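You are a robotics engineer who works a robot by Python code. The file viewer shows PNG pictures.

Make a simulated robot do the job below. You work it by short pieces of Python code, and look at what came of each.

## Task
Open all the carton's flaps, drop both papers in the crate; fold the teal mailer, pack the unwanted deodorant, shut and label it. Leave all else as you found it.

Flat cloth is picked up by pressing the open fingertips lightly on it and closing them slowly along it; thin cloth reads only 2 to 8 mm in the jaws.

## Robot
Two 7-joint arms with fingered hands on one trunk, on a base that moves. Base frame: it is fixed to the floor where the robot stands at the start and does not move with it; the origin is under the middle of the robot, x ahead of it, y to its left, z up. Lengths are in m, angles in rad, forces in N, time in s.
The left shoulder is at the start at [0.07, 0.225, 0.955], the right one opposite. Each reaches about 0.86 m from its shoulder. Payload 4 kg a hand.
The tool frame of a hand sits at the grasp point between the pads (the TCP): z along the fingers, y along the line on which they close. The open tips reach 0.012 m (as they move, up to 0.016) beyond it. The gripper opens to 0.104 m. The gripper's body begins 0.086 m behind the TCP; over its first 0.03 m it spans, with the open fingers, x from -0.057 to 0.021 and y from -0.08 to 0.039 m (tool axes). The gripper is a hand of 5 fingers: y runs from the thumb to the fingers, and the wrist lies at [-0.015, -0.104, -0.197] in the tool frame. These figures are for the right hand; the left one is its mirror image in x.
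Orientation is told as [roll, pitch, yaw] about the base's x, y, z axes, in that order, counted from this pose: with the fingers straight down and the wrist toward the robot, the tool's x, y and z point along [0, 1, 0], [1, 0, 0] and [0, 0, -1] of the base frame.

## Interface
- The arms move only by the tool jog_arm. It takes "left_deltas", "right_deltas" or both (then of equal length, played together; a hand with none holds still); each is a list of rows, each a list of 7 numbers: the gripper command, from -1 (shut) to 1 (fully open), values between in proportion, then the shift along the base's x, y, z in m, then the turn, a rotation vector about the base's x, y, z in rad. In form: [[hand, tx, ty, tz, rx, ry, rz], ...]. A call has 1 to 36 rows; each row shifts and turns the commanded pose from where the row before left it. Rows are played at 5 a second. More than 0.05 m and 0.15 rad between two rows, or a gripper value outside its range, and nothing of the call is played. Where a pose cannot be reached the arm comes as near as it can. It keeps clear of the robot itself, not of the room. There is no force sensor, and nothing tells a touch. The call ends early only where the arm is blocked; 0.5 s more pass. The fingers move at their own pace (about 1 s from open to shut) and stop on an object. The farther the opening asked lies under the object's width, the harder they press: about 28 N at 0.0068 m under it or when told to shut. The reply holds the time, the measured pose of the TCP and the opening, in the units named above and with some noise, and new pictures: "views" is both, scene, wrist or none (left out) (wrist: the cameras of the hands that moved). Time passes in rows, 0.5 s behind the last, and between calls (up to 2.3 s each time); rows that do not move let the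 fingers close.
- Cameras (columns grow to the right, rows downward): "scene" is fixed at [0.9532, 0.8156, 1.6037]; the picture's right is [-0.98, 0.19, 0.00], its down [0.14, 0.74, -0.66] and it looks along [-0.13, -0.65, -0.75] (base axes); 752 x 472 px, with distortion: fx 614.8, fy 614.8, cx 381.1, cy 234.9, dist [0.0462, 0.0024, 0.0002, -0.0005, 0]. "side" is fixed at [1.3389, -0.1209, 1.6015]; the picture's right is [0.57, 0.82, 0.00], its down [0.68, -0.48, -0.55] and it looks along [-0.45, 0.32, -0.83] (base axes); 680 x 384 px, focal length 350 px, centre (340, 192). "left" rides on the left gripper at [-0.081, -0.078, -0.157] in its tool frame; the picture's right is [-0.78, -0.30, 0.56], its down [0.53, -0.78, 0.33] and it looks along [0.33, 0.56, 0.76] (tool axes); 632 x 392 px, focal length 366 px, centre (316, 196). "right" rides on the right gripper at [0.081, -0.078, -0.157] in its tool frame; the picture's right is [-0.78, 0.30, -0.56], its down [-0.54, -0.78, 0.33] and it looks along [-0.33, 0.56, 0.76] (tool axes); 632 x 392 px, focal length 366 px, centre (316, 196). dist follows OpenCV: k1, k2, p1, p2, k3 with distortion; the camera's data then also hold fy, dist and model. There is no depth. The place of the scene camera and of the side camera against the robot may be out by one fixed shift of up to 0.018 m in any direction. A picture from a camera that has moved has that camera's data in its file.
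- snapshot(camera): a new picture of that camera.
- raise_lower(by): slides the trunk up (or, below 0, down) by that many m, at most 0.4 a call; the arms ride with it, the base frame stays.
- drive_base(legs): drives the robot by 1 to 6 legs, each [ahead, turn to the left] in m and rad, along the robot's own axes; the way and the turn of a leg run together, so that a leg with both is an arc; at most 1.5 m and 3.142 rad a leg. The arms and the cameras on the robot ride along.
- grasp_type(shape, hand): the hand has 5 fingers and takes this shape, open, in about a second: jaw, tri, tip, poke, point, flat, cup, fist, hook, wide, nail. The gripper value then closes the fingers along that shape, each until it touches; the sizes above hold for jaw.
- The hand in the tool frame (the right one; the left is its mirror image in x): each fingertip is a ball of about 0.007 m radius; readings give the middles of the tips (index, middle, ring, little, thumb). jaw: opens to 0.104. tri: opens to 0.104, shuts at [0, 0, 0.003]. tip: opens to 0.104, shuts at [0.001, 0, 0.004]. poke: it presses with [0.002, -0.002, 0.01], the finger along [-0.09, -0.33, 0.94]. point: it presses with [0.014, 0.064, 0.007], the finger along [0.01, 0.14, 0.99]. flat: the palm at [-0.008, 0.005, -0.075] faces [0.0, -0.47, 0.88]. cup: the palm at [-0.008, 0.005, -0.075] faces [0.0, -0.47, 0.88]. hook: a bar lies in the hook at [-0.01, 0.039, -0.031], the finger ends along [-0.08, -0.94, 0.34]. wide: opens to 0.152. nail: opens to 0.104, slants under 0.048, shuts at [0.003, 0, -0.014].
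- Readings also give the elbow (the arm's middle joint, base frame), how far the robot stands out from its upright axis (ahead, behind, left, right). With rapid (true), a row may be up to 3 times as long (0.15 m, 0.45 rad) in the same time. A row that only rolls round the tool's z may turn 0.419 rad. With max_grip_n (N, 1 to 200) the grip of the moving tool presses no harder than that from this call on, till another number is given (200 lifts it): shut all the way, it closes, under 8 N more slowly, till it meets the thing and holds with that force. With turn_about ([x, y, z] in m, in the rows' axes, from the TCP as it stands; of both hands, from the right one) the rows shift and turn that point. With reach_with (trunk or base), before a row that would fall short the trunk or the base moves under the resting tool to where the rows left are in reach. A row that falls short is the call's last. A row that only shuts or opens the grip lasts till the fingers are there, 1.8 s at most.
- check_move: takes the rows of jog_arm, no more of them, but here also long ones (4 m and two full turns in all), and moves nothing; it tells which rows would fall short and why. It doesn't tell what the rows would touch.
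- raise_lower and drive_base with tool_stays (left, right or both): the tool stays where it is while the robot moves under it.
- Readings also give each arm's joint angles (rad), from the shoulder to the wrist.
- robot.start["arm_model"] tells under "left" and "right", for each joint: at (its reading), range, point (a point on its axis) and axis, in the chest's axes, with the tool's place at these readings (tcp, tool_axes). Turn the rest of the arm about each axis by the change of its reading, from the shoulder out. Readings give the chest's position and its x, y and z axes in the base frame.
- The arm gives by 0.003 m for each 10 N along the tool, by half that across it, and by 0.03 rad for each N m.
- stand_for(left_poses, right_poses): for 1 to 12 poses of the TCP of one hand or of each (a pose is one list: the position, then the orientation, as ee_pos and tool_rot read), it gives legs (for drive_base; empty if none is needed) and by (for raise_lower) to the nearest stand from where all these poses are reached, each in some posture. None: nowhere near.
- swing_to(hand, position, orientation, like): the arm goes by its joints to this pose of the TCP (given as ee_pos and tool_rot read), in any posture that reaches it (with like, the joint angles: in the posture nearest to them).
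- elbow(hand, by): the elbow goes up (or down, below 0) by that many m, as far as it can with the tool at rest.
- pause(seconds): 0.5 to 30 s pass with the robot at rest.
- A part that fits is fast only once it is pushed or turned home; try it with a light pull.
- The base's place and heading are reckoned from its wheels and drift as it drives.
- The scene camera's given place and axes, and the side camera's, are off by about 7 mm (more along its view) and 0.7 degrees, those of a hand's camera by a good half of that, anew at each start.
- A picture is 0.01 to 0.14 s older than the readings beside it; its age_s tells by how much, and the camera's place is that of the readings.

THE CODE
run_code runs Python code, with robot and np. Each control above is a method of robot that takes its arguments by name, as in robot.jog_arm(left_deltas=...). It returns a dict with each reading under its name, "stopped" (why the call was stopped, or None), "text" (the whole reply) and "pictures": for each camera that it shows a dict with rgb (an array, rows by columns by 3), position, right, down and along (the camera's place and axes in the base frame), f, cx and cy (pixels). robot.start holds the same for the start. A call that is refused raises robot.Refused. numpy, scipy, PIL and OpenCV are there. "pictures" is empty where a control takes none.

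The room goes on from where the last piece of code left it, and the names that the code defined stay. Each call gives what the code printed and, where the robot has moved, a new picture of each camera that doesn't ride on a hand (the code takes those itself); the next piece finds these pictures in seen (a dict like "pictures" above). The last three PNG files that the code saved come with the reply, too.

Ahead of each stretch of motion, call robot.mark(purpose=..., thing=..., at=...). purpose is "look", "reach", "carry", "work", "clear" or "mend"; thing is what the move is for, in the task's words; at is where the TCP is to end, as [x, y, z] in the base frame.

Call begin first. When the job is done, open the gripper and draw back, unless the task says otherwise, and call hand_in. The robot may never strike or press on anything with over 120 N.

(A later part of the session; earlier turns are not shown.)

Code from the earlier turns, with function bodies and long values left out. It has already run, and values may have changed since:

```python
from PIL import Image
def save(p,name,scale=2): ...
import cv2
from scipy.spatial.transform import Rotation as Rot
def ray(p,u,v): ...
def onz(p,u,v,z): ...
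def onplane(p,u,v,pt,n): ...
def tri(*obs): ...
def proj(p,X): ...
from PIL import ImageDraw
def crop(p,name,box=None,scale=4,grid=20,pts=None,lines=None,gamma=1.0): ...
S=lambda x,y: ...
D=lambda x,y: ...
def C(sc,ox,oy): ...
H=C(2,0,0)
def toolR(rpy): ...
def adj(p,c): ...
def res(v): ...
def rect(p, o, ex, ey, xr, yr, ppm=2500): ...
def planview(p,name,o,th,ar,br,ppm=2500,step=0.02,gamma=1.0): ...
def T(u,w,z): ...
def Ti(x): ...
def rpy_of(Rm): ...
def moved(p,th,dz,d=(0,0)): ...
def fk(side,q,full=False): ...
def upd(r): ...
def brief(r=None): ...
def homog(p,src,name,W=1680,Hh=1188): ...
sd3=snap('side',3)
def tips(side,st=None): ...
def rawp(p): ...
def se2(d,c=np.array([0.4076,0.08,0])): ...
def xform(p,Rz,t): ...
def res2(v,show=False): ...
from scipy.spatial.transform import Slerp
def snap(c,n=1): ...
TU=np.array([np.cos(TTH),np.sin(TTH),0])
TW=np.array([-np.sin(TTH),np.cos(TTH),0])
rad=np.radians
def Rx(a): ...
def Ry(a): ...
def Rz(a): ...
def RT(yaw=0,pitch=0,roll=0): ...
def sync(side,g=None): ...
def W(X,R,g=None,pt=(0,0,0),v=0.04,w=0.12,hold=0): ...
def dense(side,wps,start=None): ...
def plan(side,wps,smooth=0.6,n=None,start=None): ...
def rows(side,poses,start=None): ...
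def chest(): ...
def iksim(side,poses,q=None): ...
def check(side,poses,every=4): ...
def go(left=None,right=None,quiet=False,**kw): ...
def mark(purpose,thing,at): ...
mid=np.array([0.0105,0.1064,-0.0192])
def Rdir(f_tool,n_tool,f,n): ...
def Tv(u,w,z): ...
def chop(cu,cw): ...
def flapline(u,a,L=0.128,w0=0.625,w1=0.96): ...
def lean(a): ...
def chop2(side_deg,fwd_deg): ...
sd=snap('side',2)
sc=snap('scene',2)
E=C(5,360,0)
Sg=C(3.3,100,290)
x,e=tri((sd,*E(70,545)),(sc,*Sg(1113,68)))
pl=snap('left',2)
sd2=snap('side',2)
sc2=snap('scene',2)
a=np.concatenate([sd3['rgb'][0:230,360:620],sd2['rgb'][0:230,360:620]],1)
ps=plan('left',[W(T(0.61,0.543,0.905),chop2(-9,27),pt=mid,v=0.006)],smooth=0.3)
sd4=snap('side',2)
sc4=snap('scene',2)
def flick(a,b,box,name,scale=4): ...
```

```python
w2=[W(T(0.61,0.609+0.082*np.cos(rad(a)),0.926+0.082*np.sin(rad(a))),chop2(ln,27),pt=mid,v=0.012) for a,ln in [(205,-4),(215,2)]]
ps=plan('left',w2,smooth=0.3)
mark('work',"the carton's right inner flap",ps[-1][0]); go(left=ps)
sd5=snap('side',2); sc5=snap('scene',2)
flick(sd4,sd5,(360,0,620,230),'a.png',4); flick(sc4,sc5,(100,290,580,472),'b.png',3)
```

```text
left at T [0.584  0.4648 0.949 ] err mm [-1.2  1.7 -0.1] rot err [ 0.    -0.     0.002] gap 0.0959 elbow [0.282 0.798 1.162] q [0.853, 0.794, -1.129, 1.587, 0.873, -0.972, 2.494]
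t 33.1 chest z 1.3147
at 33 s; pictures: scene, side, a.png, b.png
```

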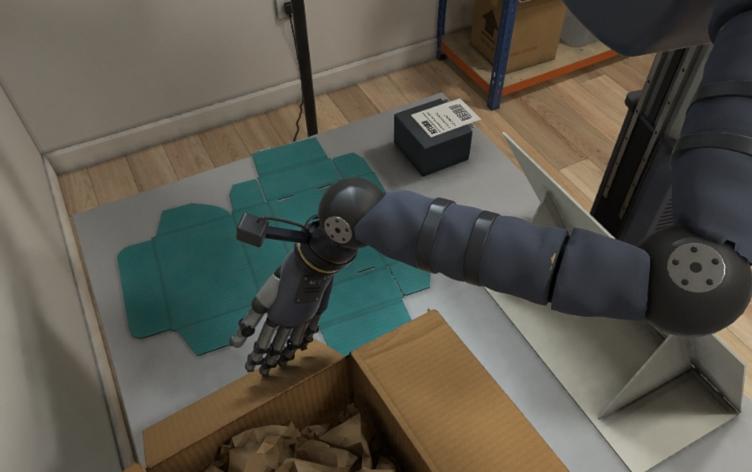

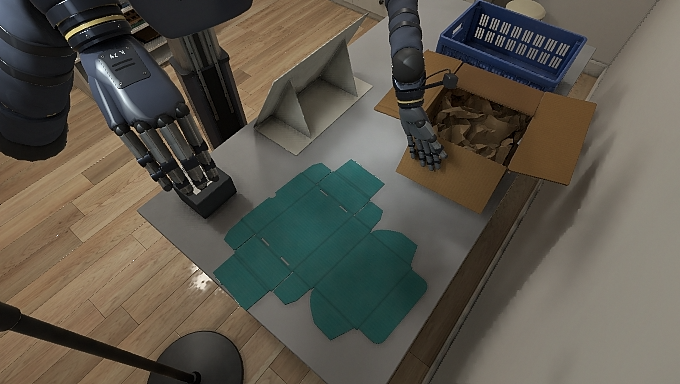

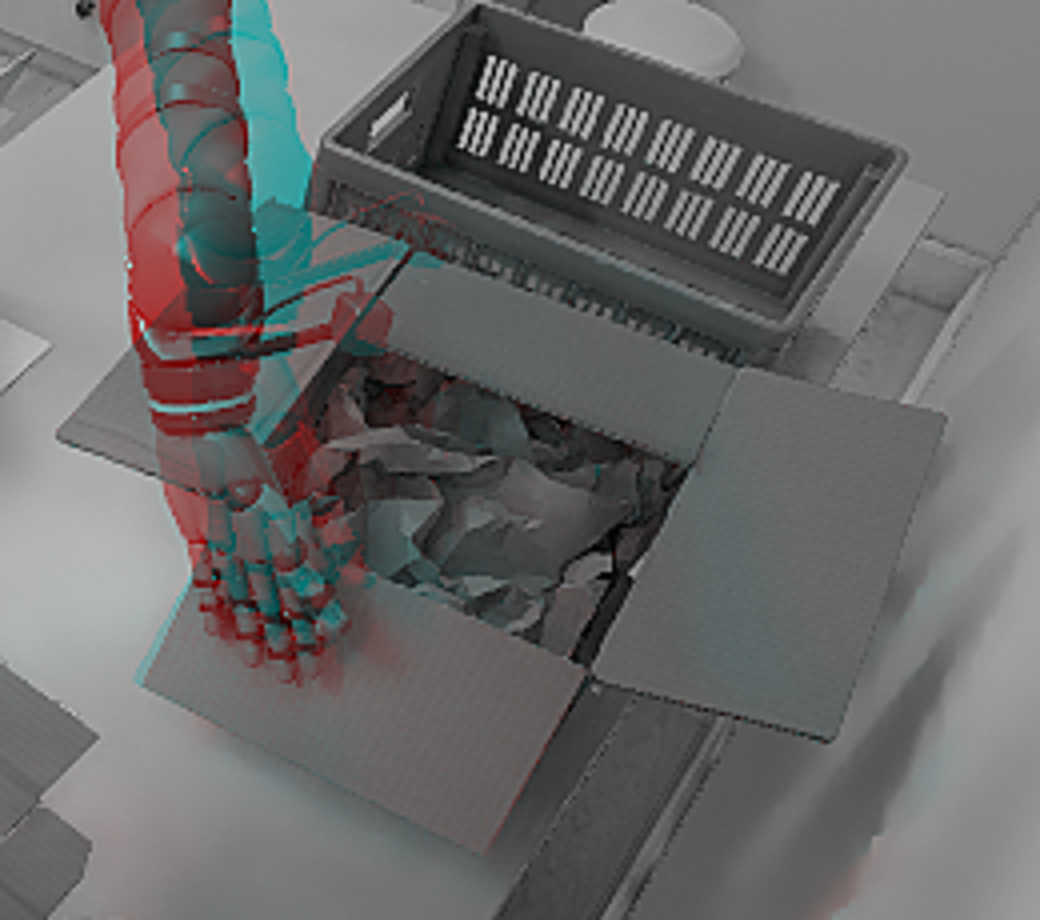

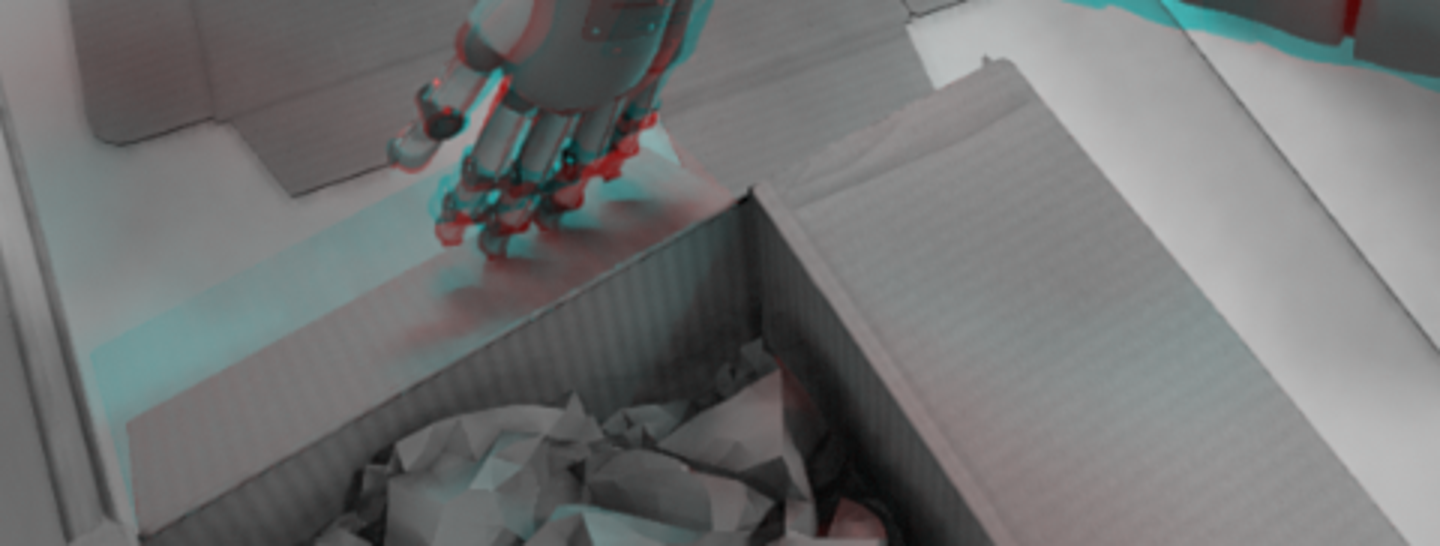

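```python
ps=plan('left',[W(T(0.61,0.609+0.082*np.cos(rad(a)),0.926+0.082*np.sin(rad(a))),chop2(ln,27),pt=mid,v=0.012) for a,ln in [(223,7),(230,12)]],smooth=0.3)
go(left=ps)
Rl=chop2(50,27)
wps=[W(T(0.605,0.535,0.92),chop2(20,27),pt=mid),W(T(0.60,0.58,0.985),chop2(32,27),pt=mid),W(T(0.60,0.69,0.985),chop2(45,27),pt=mid),W(T(0.605,0.765,0.945),Rl,pt=mid)]
ps=plan('left',wps); check('left',ps)
mark('reach',"the carton's left inner flap",ps[-1][0]); go(left=ps)
sd=snap('side',2); pl=snap('left',2); sc=snap('scene',2)
crop(sd,'a.png',(360,0,620,230),5,gamma=0.7); crop(pl,'b.png',None,2,gamma=0.7)
```

```text
left at T [0.5845 0.467  0.9183] err mm [-0.4  0.6 -0.2] rot err [-0.006 -0.002  0.001] gap 0.0959 elbow [0.293 0.778 1.156] q [0.874, 0.723, -1.189, 1.532, 0.75, -1.089, 2.51]
t 34.2 chest z 1.3147
0 tcp [0.584 0.464 0.922] elbow [0.295 0.772 1.155] wrist [0.481 0.527 1.11 ] q [ 0.89  0.71 -1.19  1.54  0.74 -1.12  2.52] err 0.0001
4 tcp [0.575 0.487 1.   ] elbow [0.326 0.755 1.198] wrist [0.472 0.481 1.199] q [ 1.1   0.68 -1.26  1.66  0.72 -1.59  2.5 ] err 0.0000
8 tcp [0.578 0.632 0.951] elbow [0.292 0.816 1.206] wrist [0.475 0.574 1.141] q [ 1.04  0.89 -1.38  1.65  0.59 -1.53  2.36] err 0.0000
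10 tcp [0.58  0.66  0.933] elbow [0.284 0.825 1.205] wrist [0.476 0.596 1.121] q [ 1.02  0.92 -1.4   1.62  0.56 -1.48  2.35] err 0.0000
11 rows; every row is in reach
left fingertips at the last pose, as now bent (base frame): [[0.969, 0.596, 0.957], [0.95, 0.608, 0.946], [0.928, 0.601, 0.942], [0.9, 0.582, 0.949], [0.986, 0.557, 0.988]]
left at T [0.5797 0.6604 0.932 ] err mm [-0.1  0.3 -1.2] rot err [-0.003  0.001 -0.   ] gap 0.0959 elbow [0.284 0.825 1.208] q [1.035, 0.929, -1.419, 1.62, 0.572, -1.466, 2.354]
t 36.8 chest z 1.3139
at 37 s; pictures: scene, side, a.png, b.png
```

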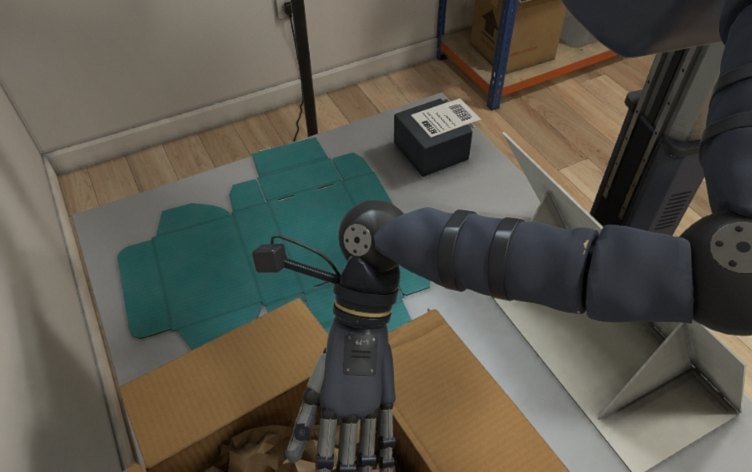

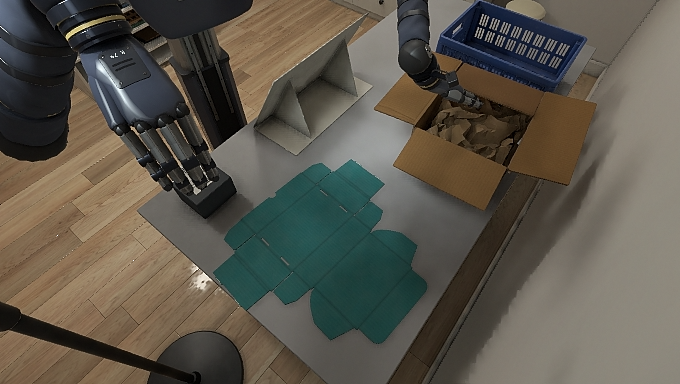

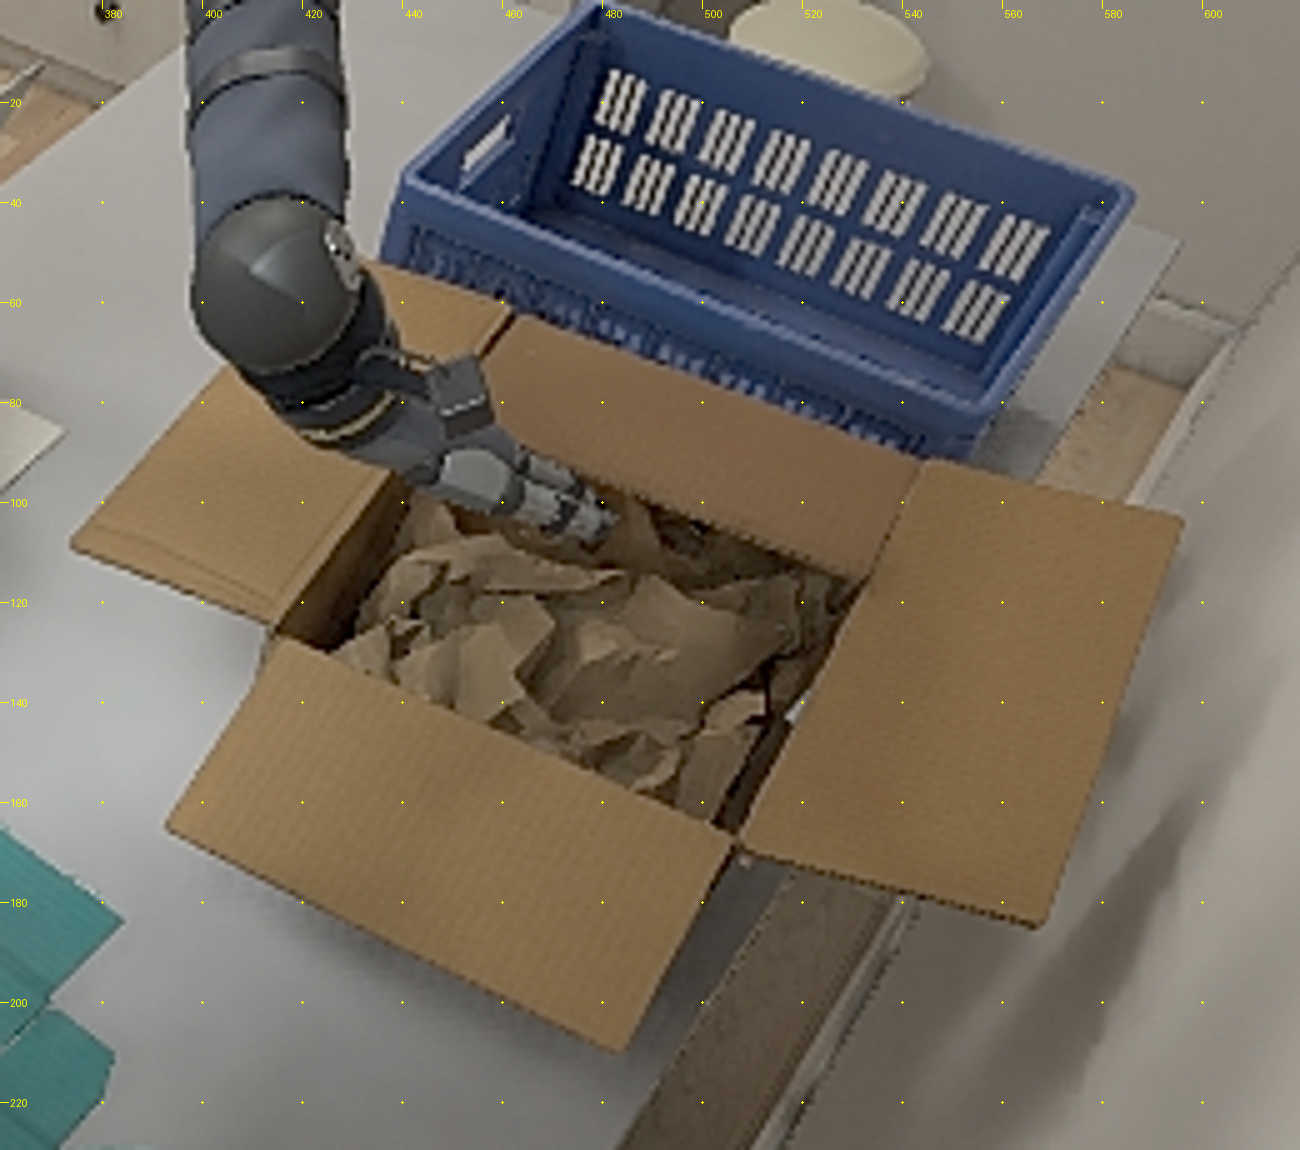

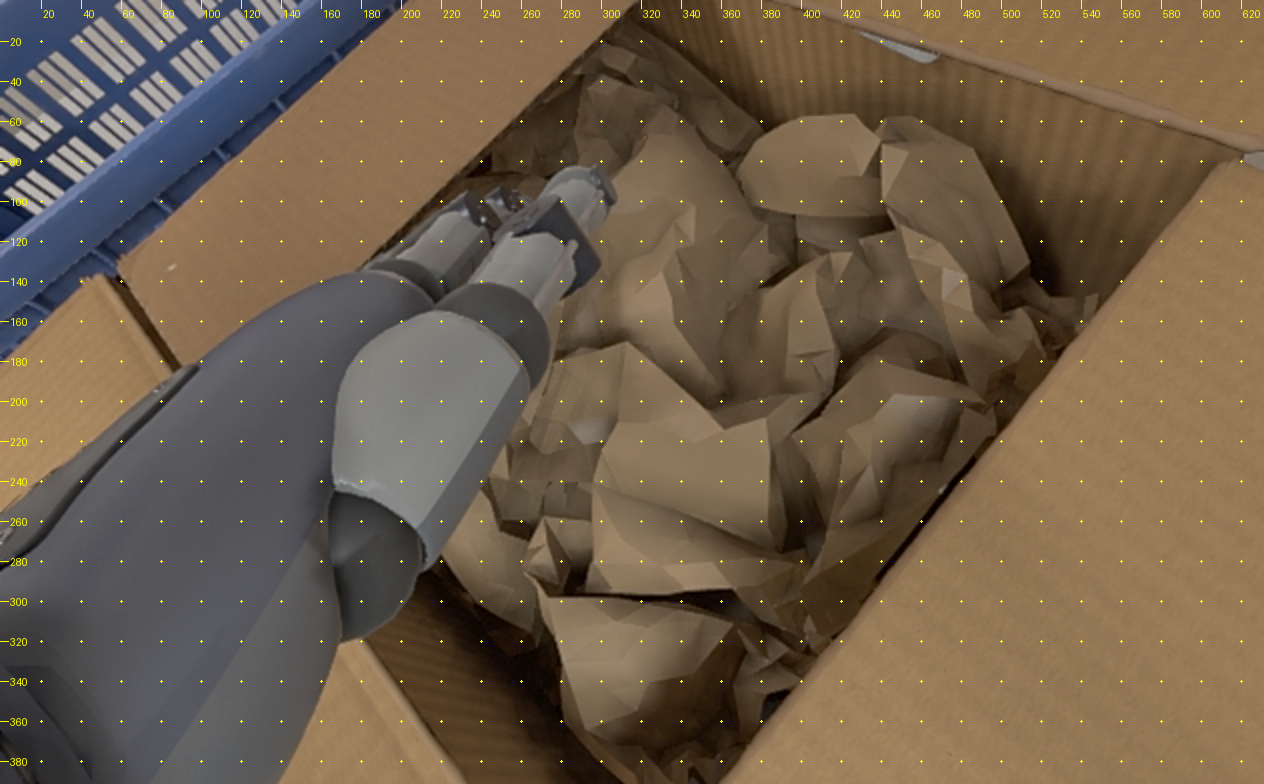

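```python
def lineplane(p,a,b):
    o,d1=ray(p,*a); _,d2=ray(p,*b); return o,np.cross(d1,d2)
o,n=lineplane(pl,H(640,0),H(385,247))
print([Ti(onplane(sd,*E(*xy),o,n)) for xy in [(866,580),(445,422)]])
o,n=lineplane(pl,H(118,262),H(420,0))
print([Ti(onplane(sd,*E(*xy),o,n)) for xy in [(922,460),(517,316)]])
x,e=tri((pl,*H(120,263)),(sd,*E(517,316))); print('NL',Ti(x),e)
x,e=tri((pl,*H(1240,155)),(sd,*E(735,838))); print('FR',Ti(x),e)
x,e=tri((sc,122,386),(sd,*E(622,1052))); print('Rflap far',Ti(x),e)
x,e=tri((sc,299,299),(sd,*E(165,828))); print('Rflap near',Ti(x),e)
x,e=tri((pl,*H(628,343)),(sd,*E(626,571))); print('paper peak',Ti(x),e)
```

```text
[array([ 0.8674, -3.6018,  4.3621]), array([ 0.8211, -0.2087,  1.737 ])]
[array([0.7318, 0.9533, 0.9215]), array([0.4973, 0.8909, 0.9476])]
NL [0.5011 0.8918 0.9468] [0.00391559155621846, 0.003915591556218701]
FR [0.7619 0.6172 0.9319] [0.0012984539168811508, 0.0012984539168811255]
Rflap far [0.7702 0.4945 0.9003] [0.0014622474403072551, 0.0014622474403076873]
Rflap near [0.5307 0.4753 0.8972] [0.0003377390215512589, 0.0003377390215512278]
paper peak [0.6315 0.7119 0.9472] [0.019038015300998523, 0.019038015300998596]
at 37 s; pictures: none, as the robot has not moved
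```

```python
for z in (0.92,0.927,0.935,0.945):
    print(z,'edge',Ti(onz(pl,*H(640,0),z)),Ti(onz(pl,*H(385,247),z)),'hinge',Ti(onz(pl,*H(120,263),z)),Ti(onz(pl,*H(420,0),z)),'near rim',Ti(onz(pl,*H(355,640),z)),'right rim',Ti(onz(pl,*H(730,775),z)),Ti(onz(pl,*H(1225,165),z)))
print(Ti(pl['position']),Ti(sd['position']))
```

```text
0.92 edge [0.7374 0.8412 0.92  ] [0.5862 0.8277 0.92  ] hinge [0.4919 0.9421 0.92  ] [0.6829 0.9537 0.92  ] near rim [0.5013 0.7025 0.92  ] right rim [0.5609 0.6046 0.92  ] [0.7701 0.6216 0.92  ]
0.927 edge [0.7318 0.8316 0.927 ] [0.5862 0.8186 0.927 ] hinge [0.4954 0.9289 0.927 ] [0.6794 0.94   0.927 ] near rim [0.5044 0.698  0.927 ] right rim [0.5619 0.6037 0.927 ] [0.7634 0.6201 0.927 ]
0.935 edge [0.7255 0.8207 0.935 ] [0.5862 0.8083 0.935 ] hinge [0.4993 0.9137 0.935 ] [0.6753 0.9244 0.935 ] near rim [0.508  0.6929 0.935 ] right rim [0.5629 0.6027 0.935 ] [0.7556 0.6184 0.935 ]
0.945 edge [0.7175 0.807  0.945 ] [0.5862 0.7953 0.945 ] hinge [0.5043 0.8947 0.945 ] [0.6702 0.9048 0.945 ] near rim [0.5125 0.6866 0.945 ] right rim [0.5643 0.6015 0.945 ] [0.746  0.6163 0.945 ]
[0.5863 0.5813 1.1104] [ 0.7681 -0.0404  1.6026]
at 37 s; pictures: none, as the robot has not moved
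```

```python
w2=[W(T(0.605,0.795,0.915),Rl,pt=mid,v=0.02),W(T(0.605,0.828,0.905),Rl,pt=mid,v=0.018)]
for a,r_ in [(2,0.105),(15,0.101),(30,0.097),(45,0.094),(60,0.092),(75,0.092),(90,0.092),(105,0.092),(120,0.092),(135,0.092),(150,0.092),(167,0.092)]:
    w2.append(W(T(0.605-0.005*a/90,0.936-r_*np.cos(rad(a)),0.928+r_*np.sin(rad(a))),Rl,pt=mid,v=0.02))
ps=plan('left',w2,smooth=0.4); check('left',ps,6)
mark('work',"the carton's left inner flap",ps[-1][0]); go(left=ps)
sd=snap('side',2); pl=snap('left',2); sc=snap('scene',2)
crop(sd,'a.png',(360,0,620,230),5,gamma=0.7); crop(pl,'b.png',None,2,gamma=0.7)
```

```text
0 tcp [0.58  0.664 0.93 ] elbow [0.283 0.826 1.207] wrist [0.476 0.599 1.117] q [ 1.03  0.93 -1.42  1.61  0.57 -1.46  2.35] err 0.0000
6 tcp [0.579 0.73  0.932] elbow [0.257 0.86  1.224] wrist [0.476 0.666 1.12 ] q [ 1.01  1.07 -1.42  1.61  0.59 -1.33  2.28] err 0.0000
12 tcp [0.575 0.814 1.006] elbow [0.212 0.903 1.268] wrist [0.472 0.75  1.193] q [ 1.09  1.3  -1.36  1.67  0.73 -1.28  2.08] err 0.0000
18 tcp [0.571 0.912 0.958] elbow [0.191 0.915 1.27 ] wrist [0.468 0.848 1.146] q [ 1.    1.37 -1.41  1.45  0.76 -0.97  1.97] err 0.0000
20 tcp [0.57  0.921 0.937] elbow [0.195 0.912 1.263] wrist [0.467 0.856 1.125] q [ 0.97  1.34 -1.42  1.39  0.75 -0.91  1.99] err 0.0000
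21 rows; every row is in reach
left fingertips at the last pose, as now bent (base frame): [[0.885, 0.843, 0.961], [0.867, 0.855, 0.948], [0.844, 0.848, 0.946], [0.816, 0.829, 0.952], [0.902, 0.804, 0.991]]
left at T [0.57   0.9224 0.9352] err mm [-0.8  1.5 -1.7] rot err [-0.003  0.001 -0.   ] gap 0.0959 elbow [0.191 0.912 1.263] q [0.901, 1.342, -1.347, 1.386, 0.749, -0.916, 1.972]
t 41.3 chest z 1.3141
at 41 s; pictures: scene, side, a.png, b.png
```

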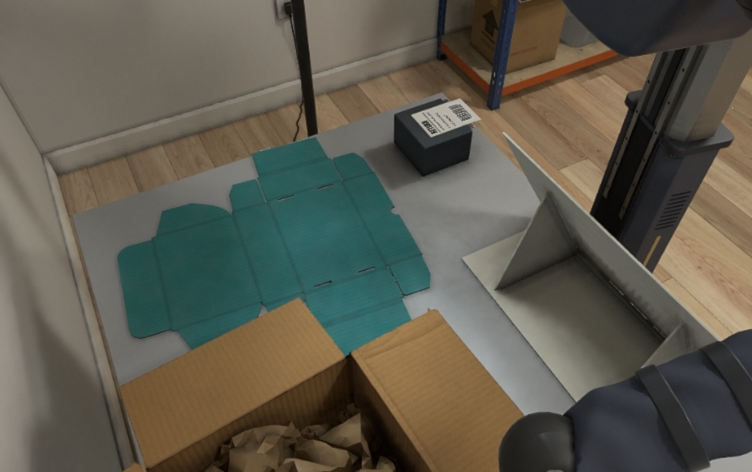

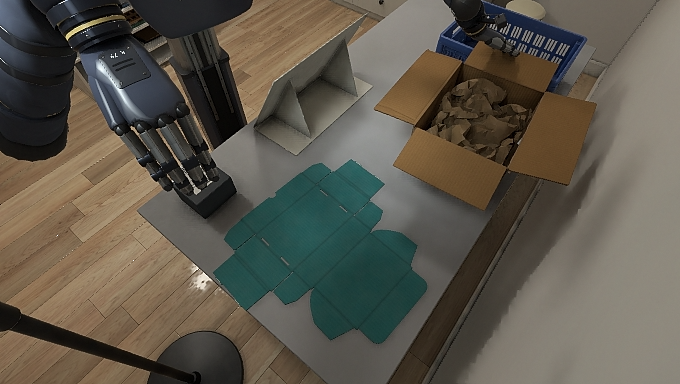

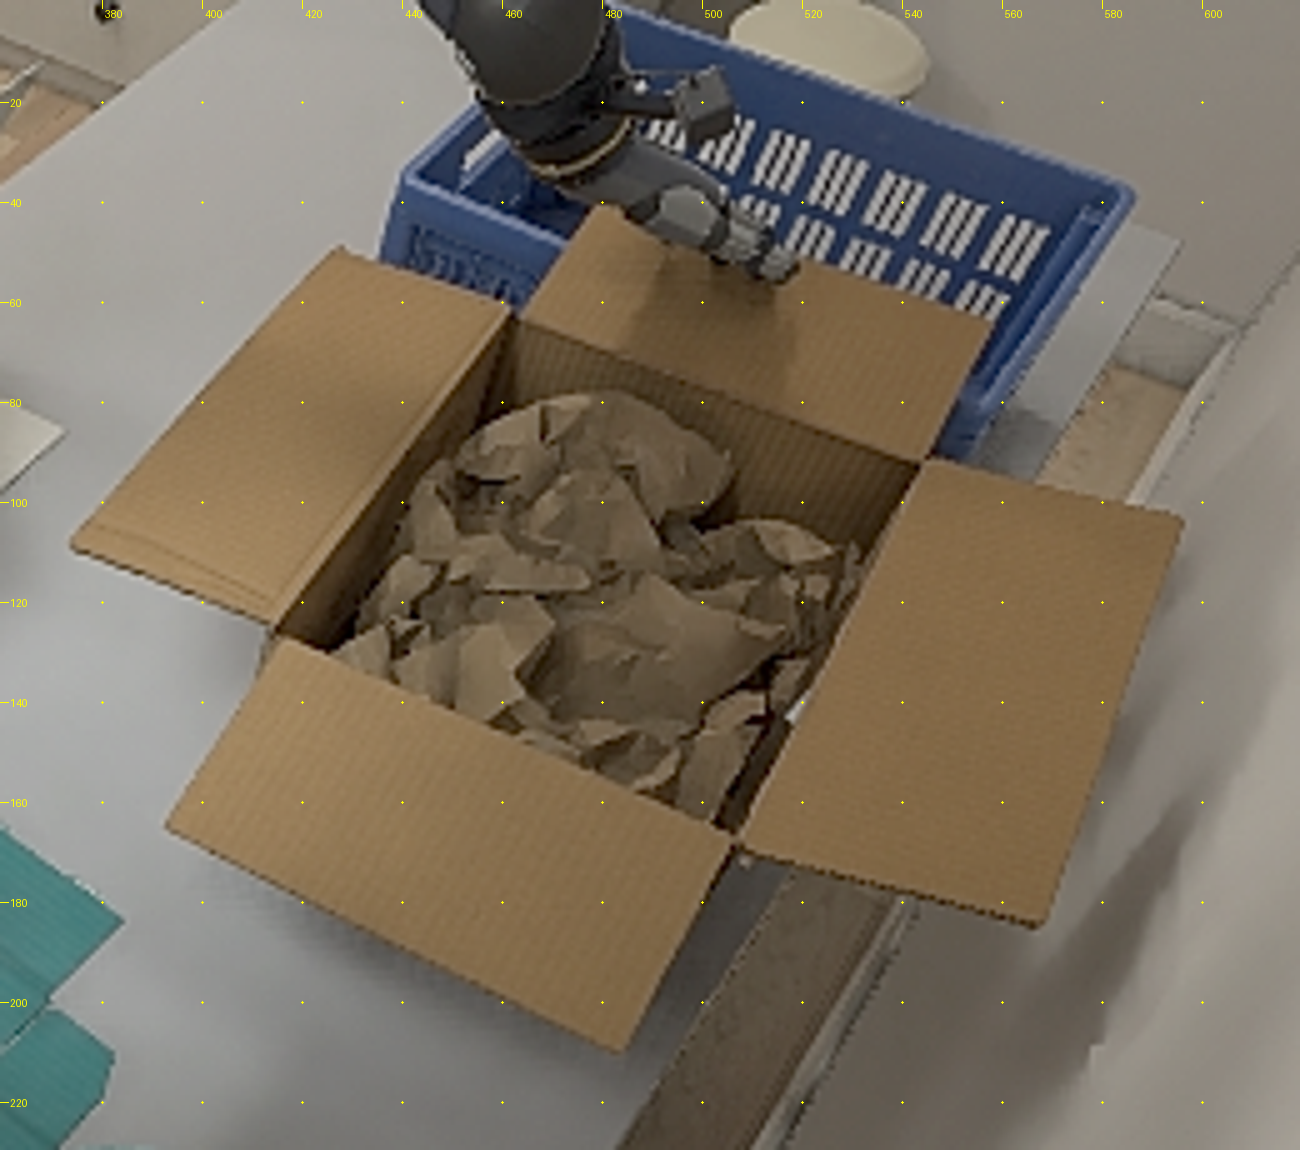

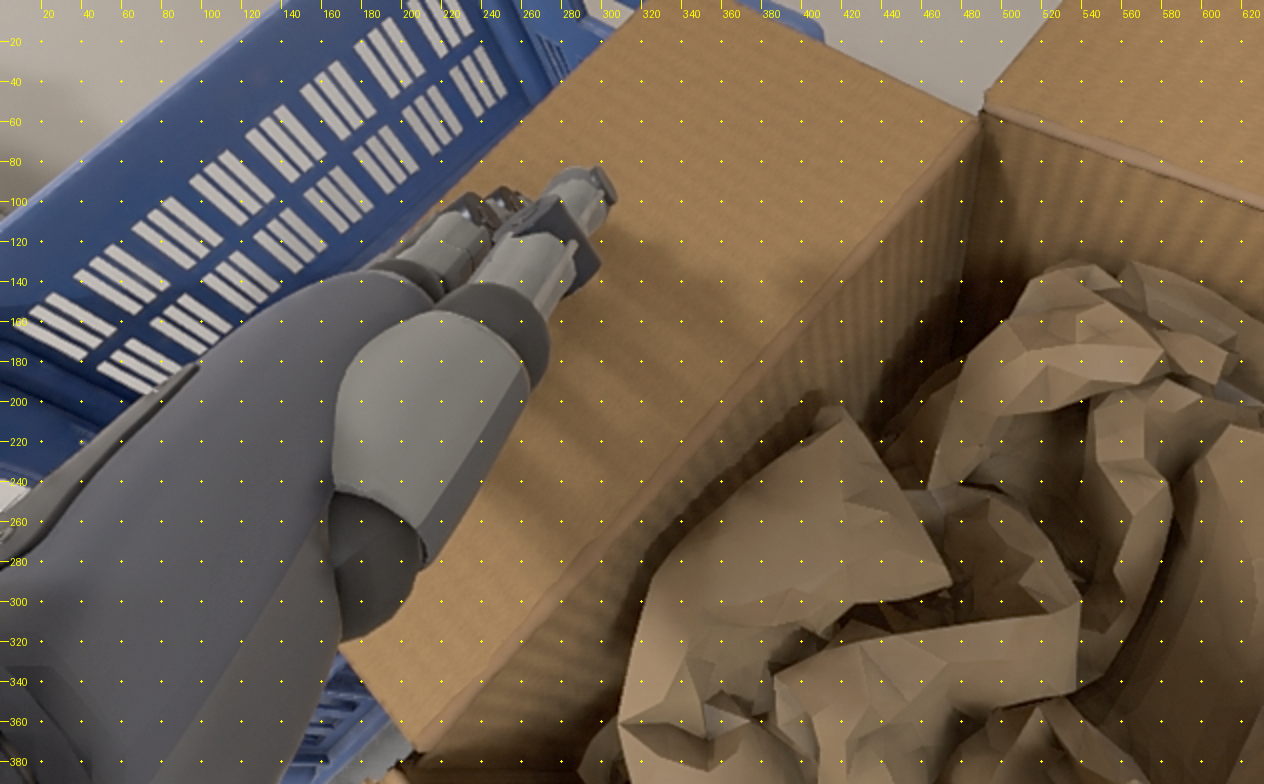

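```python
plA=pl; sdA=sd
Rg=RT(10,-5)
sl=Slerp([0,1],Rot.from_matrix([Rl,Rg]))
ps=plan('left',[W(T(0.59,0.99,1.01),sl(0.2).as_matrix(),pt=mid,w=0.14),W(T(0.57,0.85,1.03),Rg,w=0.14)]); check('left',ps)
mark('reach',"the first paper",ps[-1][0]); go(left=ps)
plB=snap('left',2)
upd(robot.grasp_type(shape='jaw',hand='left'))
sd=snap('side',2)
crop(plB,'a.png',None,2,gamma=0.7); crop(sd,'b.png',(360,0,620,230),5,gamma=0.7)
```

```text
0 tcp [0.569 0.919 0.94 ] elbow [0.191 0.915 1.262] wrist [0.465 0.855 1.128] q [ 0.9   1.35 -1.35  1.42  0.74 -0.93  1.97] err 0.0001
4 tcp [0.551 0.881 1.003] elbow [0.157 0.933 1.295] wrist [0.433 0.839 1.188] q [ 0.97  1.51 -1.32  1.67  0.74 -0.9   1.61] err 0.0000
8 tcp [0.567 0.855 1.026] elbow [0.159 0.933 1.297] wrist [0.444 0.843 1.212] q [ 1.02  1.5  -1.3   1.65  0.92 -0.75  0.98] err 0.0000
10 tcp [0.57 0.85 1.03] elbow [0.161 0.932 1.297] wrist [0.448 0.844 1.217] q [ 1.04  1.5  -1.3   1.64  0.98 -0.73  0.84] err 0.0000
11 rows; every row is in reach
left fingertips at the last pose, as now bent (base frame): [[0.981, 0.711, 1.063], [0.98, 0.735, 1.058], [0.962, 0.752, 1.062], [0.932, 0.761, 1.072], [0.957, 0.667, 1.081]]
left at T [0.5699 0.8516 1.0301] err mm [-0.6  1.5  0.1] rot err [0.004 0.002 0.002] gap 0.0959 elbow [0.157 0.932 1.294] q [0.995, 1.494, -1.253, 1.632, 0.97, -0.737, 0.834]
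t 44.0 chest z 1.3141
at 45 s; pictures: scene, side, a.png, b.png
```

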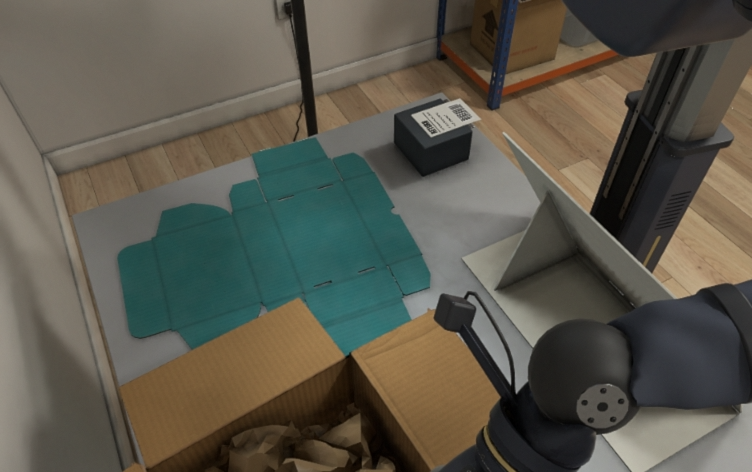

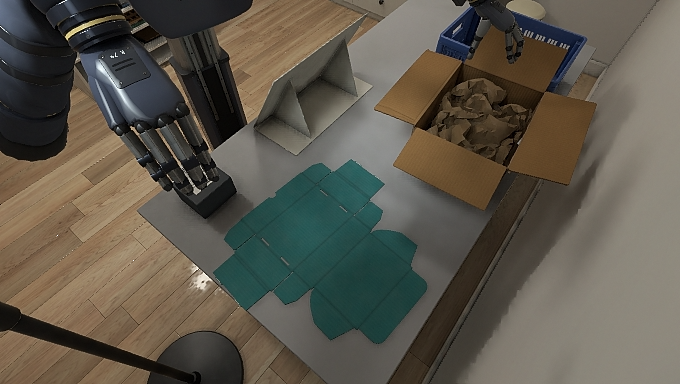

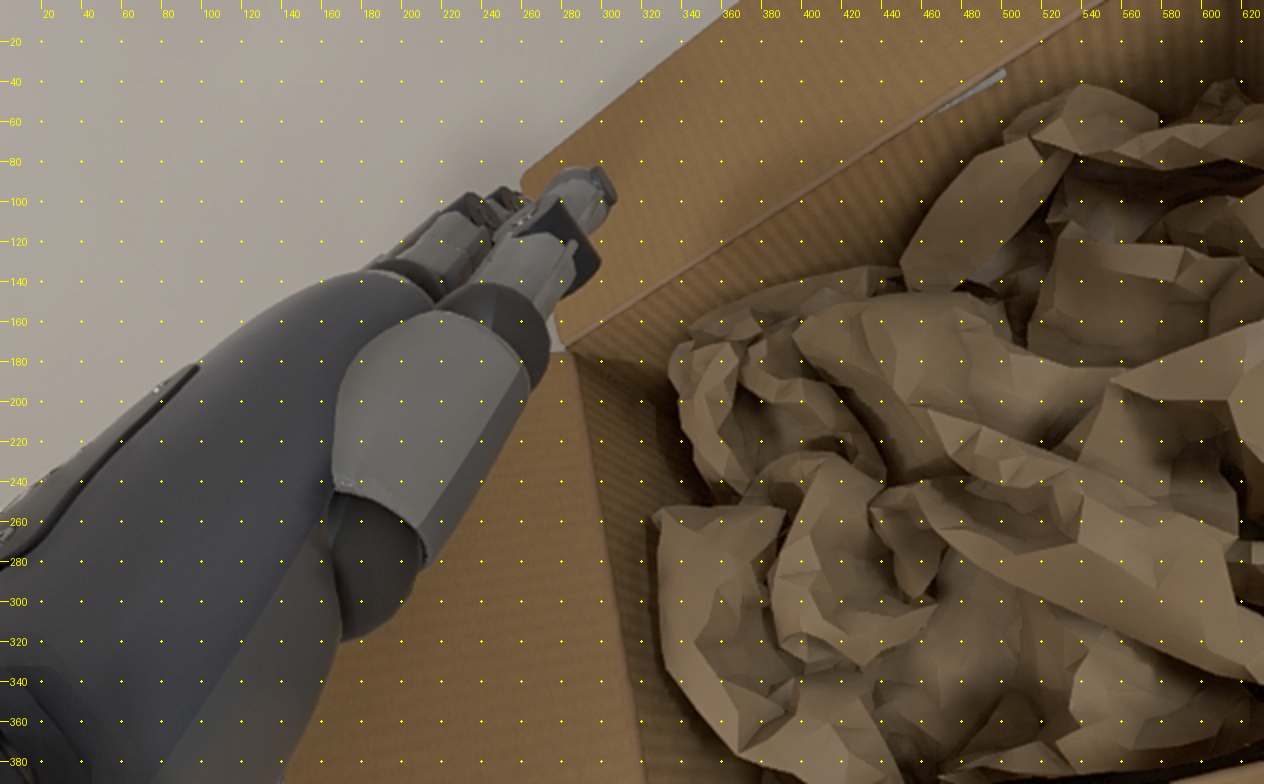

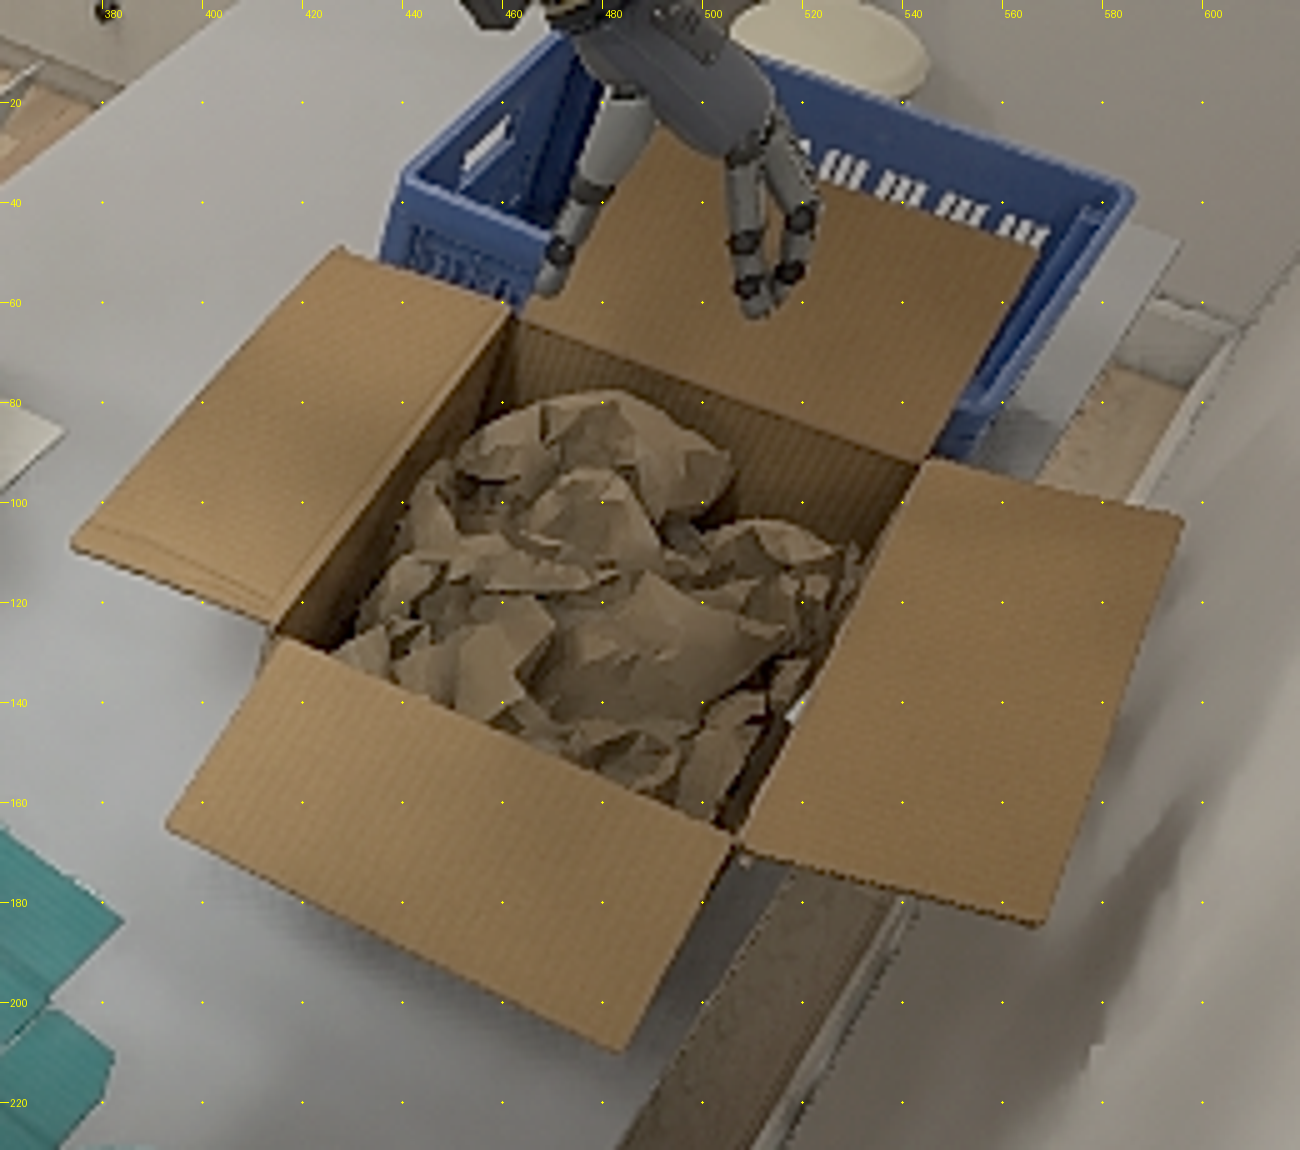

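```python
from scipy.ndimage import uniform_filter, gaussian_filter
sc=snap('scene',2); plC=snap('left',2)
def ortho(p,z,ur,wr,ppm):
    a=rect(p,T(0,0,z),-TW,-TU,(-wr[1],-wr[0]),(-ur[1],-ur[0]),ppm); return a
ur=(0.49,0.78); wr=(0.59,0.97); ppm=1000
def sweep(views,zs,ur,wr,ppm=1000,sg=4):
    cost=[]
    for z in zs:
        Is=[];Ms=[]
        for p in views:
            a=ortho(p,z,ur,wr,ppm).astype(np.float32); mk=(a.sum(2)>0)&(a[...,0]>a[...,2]*1.25)
            g=np.log(a.mean(2)+5); g=gaussian_filter(g,0.8); g=g-gaussian_filter(g,sg); g=g/np.sqrt(gaussian_filter(g*g,sg)+2e-4)
            Is.append(g*mk);Ms.append(mk)
        s=0
        for i in range(len(Is)):
            for j in range(i): s=s+gaussian_filter(Is[i]*Is[j],sg*1.3)
        cost.append(s)
    cost=np.array(cost); return zs[cost.argmax(0)],cost.max(0)
zs=np.arange(0.80,0.935,0.002)
Z,Cq=sweep([plB,plA,sd,sc],zs,ur,wr)
import matplotlib; matplotlib.use('Agg'); import matplotlib.pyplot as plt
fig,ax=plt.subplots(1,2,figsize=(18,8))
ext=[wr[1],wr[0],ur[0],ur[1]]
ax[0].imshow((ortho(plB,0.885,ur,wr,2000)/255)**0.7,extent=ext); im=ax[1].imshow(np.where(Cq>0.35,Z,np.nan),extent=ext,cmap='turbo'); plt.colorbar(im); plt.tight_layout(); plt.savefig('a.png',dpi=85); plt.close()
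```

```text
Traceback (most recent call last):
  File "code31", line 22, in <module>
    import matplotlib; matplotlib.use('Agg'); import matplotlib.pyplot as plt
    ^^^^^^^^^^^^^^^^^
ModuleNotFoundError: No module named 'matplotlib'
at 45 s; pictures: none, as the robot has not moved
```

```python
def showZ(p,Z,Cq,ur,wr,name,z0=0.80,z1=0.935,zimg=0.885,thr=0.35):
    a=(255*(ortho(p,zimg,ur,wr,2000)/255)**0.7).astype(np.uint8)
    c=cv2.applyColorMap(np.clip((Z-z0)/(z1-z0)*255,0,255).astype(np.uint8),cv2.COLORMAP_TURBO)[...,::-1].copy(); c[Cq<thr]=0
    c=cv2.resize(c,(a.shape[1],a.shape[0]),interpolation=cv2.INTER_NEAREST)
    im=Image.fromarray(np.concatenate([a,c],1)); d=ImageDraw.Draw(im)
    for off in (0,a.shape[1]):
        for w in np.arange(np.ceil(wr[0]/0.02)*0.02,wr[1],0.02): d.text((off+(wr[1]-w)*2000-8,2),str(int(round(w*1000))),fill=(255,255,255))
        for u in np.arange(np.ceil(ur[0]/0.02)*0.02,ur[1],0.02): d.text((off+2,(ur[1]-u)*2000-5),str(int(round(u*1000))),fill=(255,255,255))
    for i in range(10,Z.shape[0],20):
        for j in range(10,Z.shape[1],20):
            if Cq[i,j]>thr: d.text((a.shape[1]+2*j-8,2*i-5),str(int(round(Z[i,j]*1000))),fill=(0,0,0))
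    im.save(name)
showZ(plB,Z,Cq,ur,wr,'a.png')
```

```text
at 45 s; pictures: a.png
```

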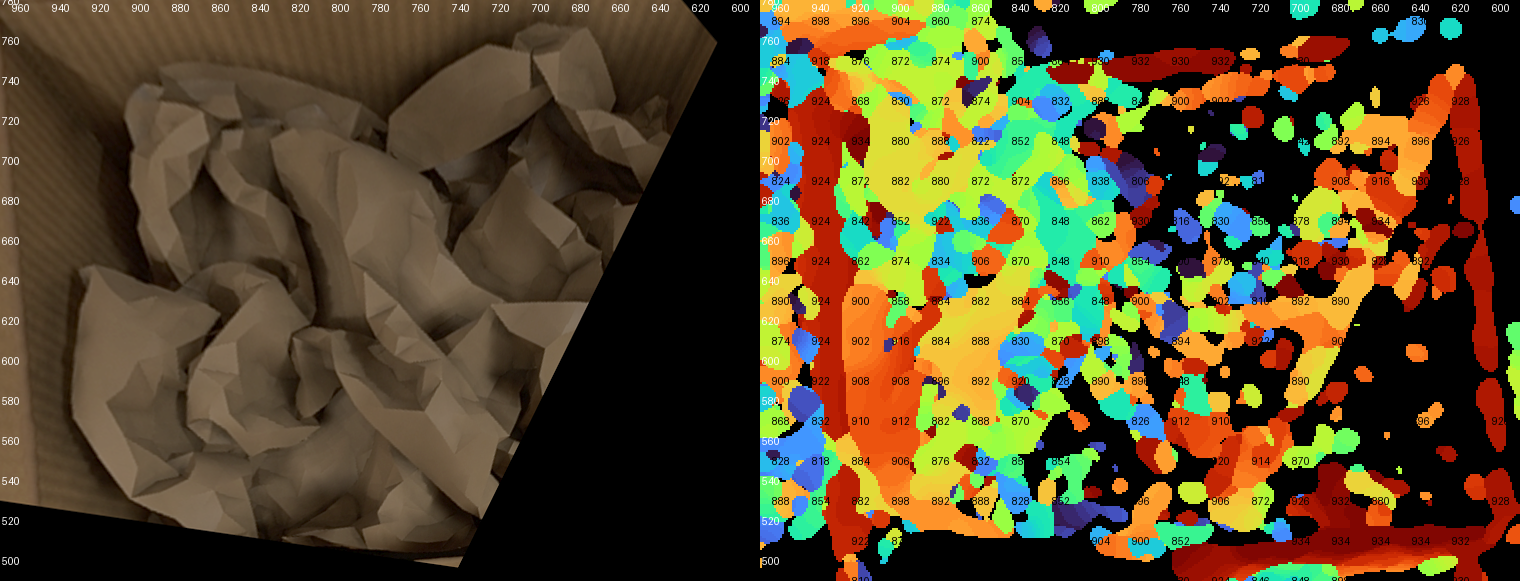

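```python
def enh(p,lo=0.5,hi=99.5,box=None):
    a=p['rgb'].astype(float); b=a[box[1]:box[3],box[0]:box[2]] if box else a
    l,h=np.percentile(b,[lo,hi]); q=dict(p); q['rgb']=(255*np.clip((a-l)/(h-l),0,1)).astype(np.uint8); return q
plC=snap('left',6); sd=snap('side',6); sc=snap('scene',6)
b=(310,20,632,392); crop(enh(plC,box=b),'a.png',b,3.4,gamma=0.8)
b=(415,65,545,170); crop(enh(sd,box=b),'b.png',b,10,gamma=0.8)
b=(190,395,410,472); crop(enh(sc,box=b),'c.png',b,6,gamma=0.8)
```

```text
at 45 s; pictures: a.png, b.png, c.png
```

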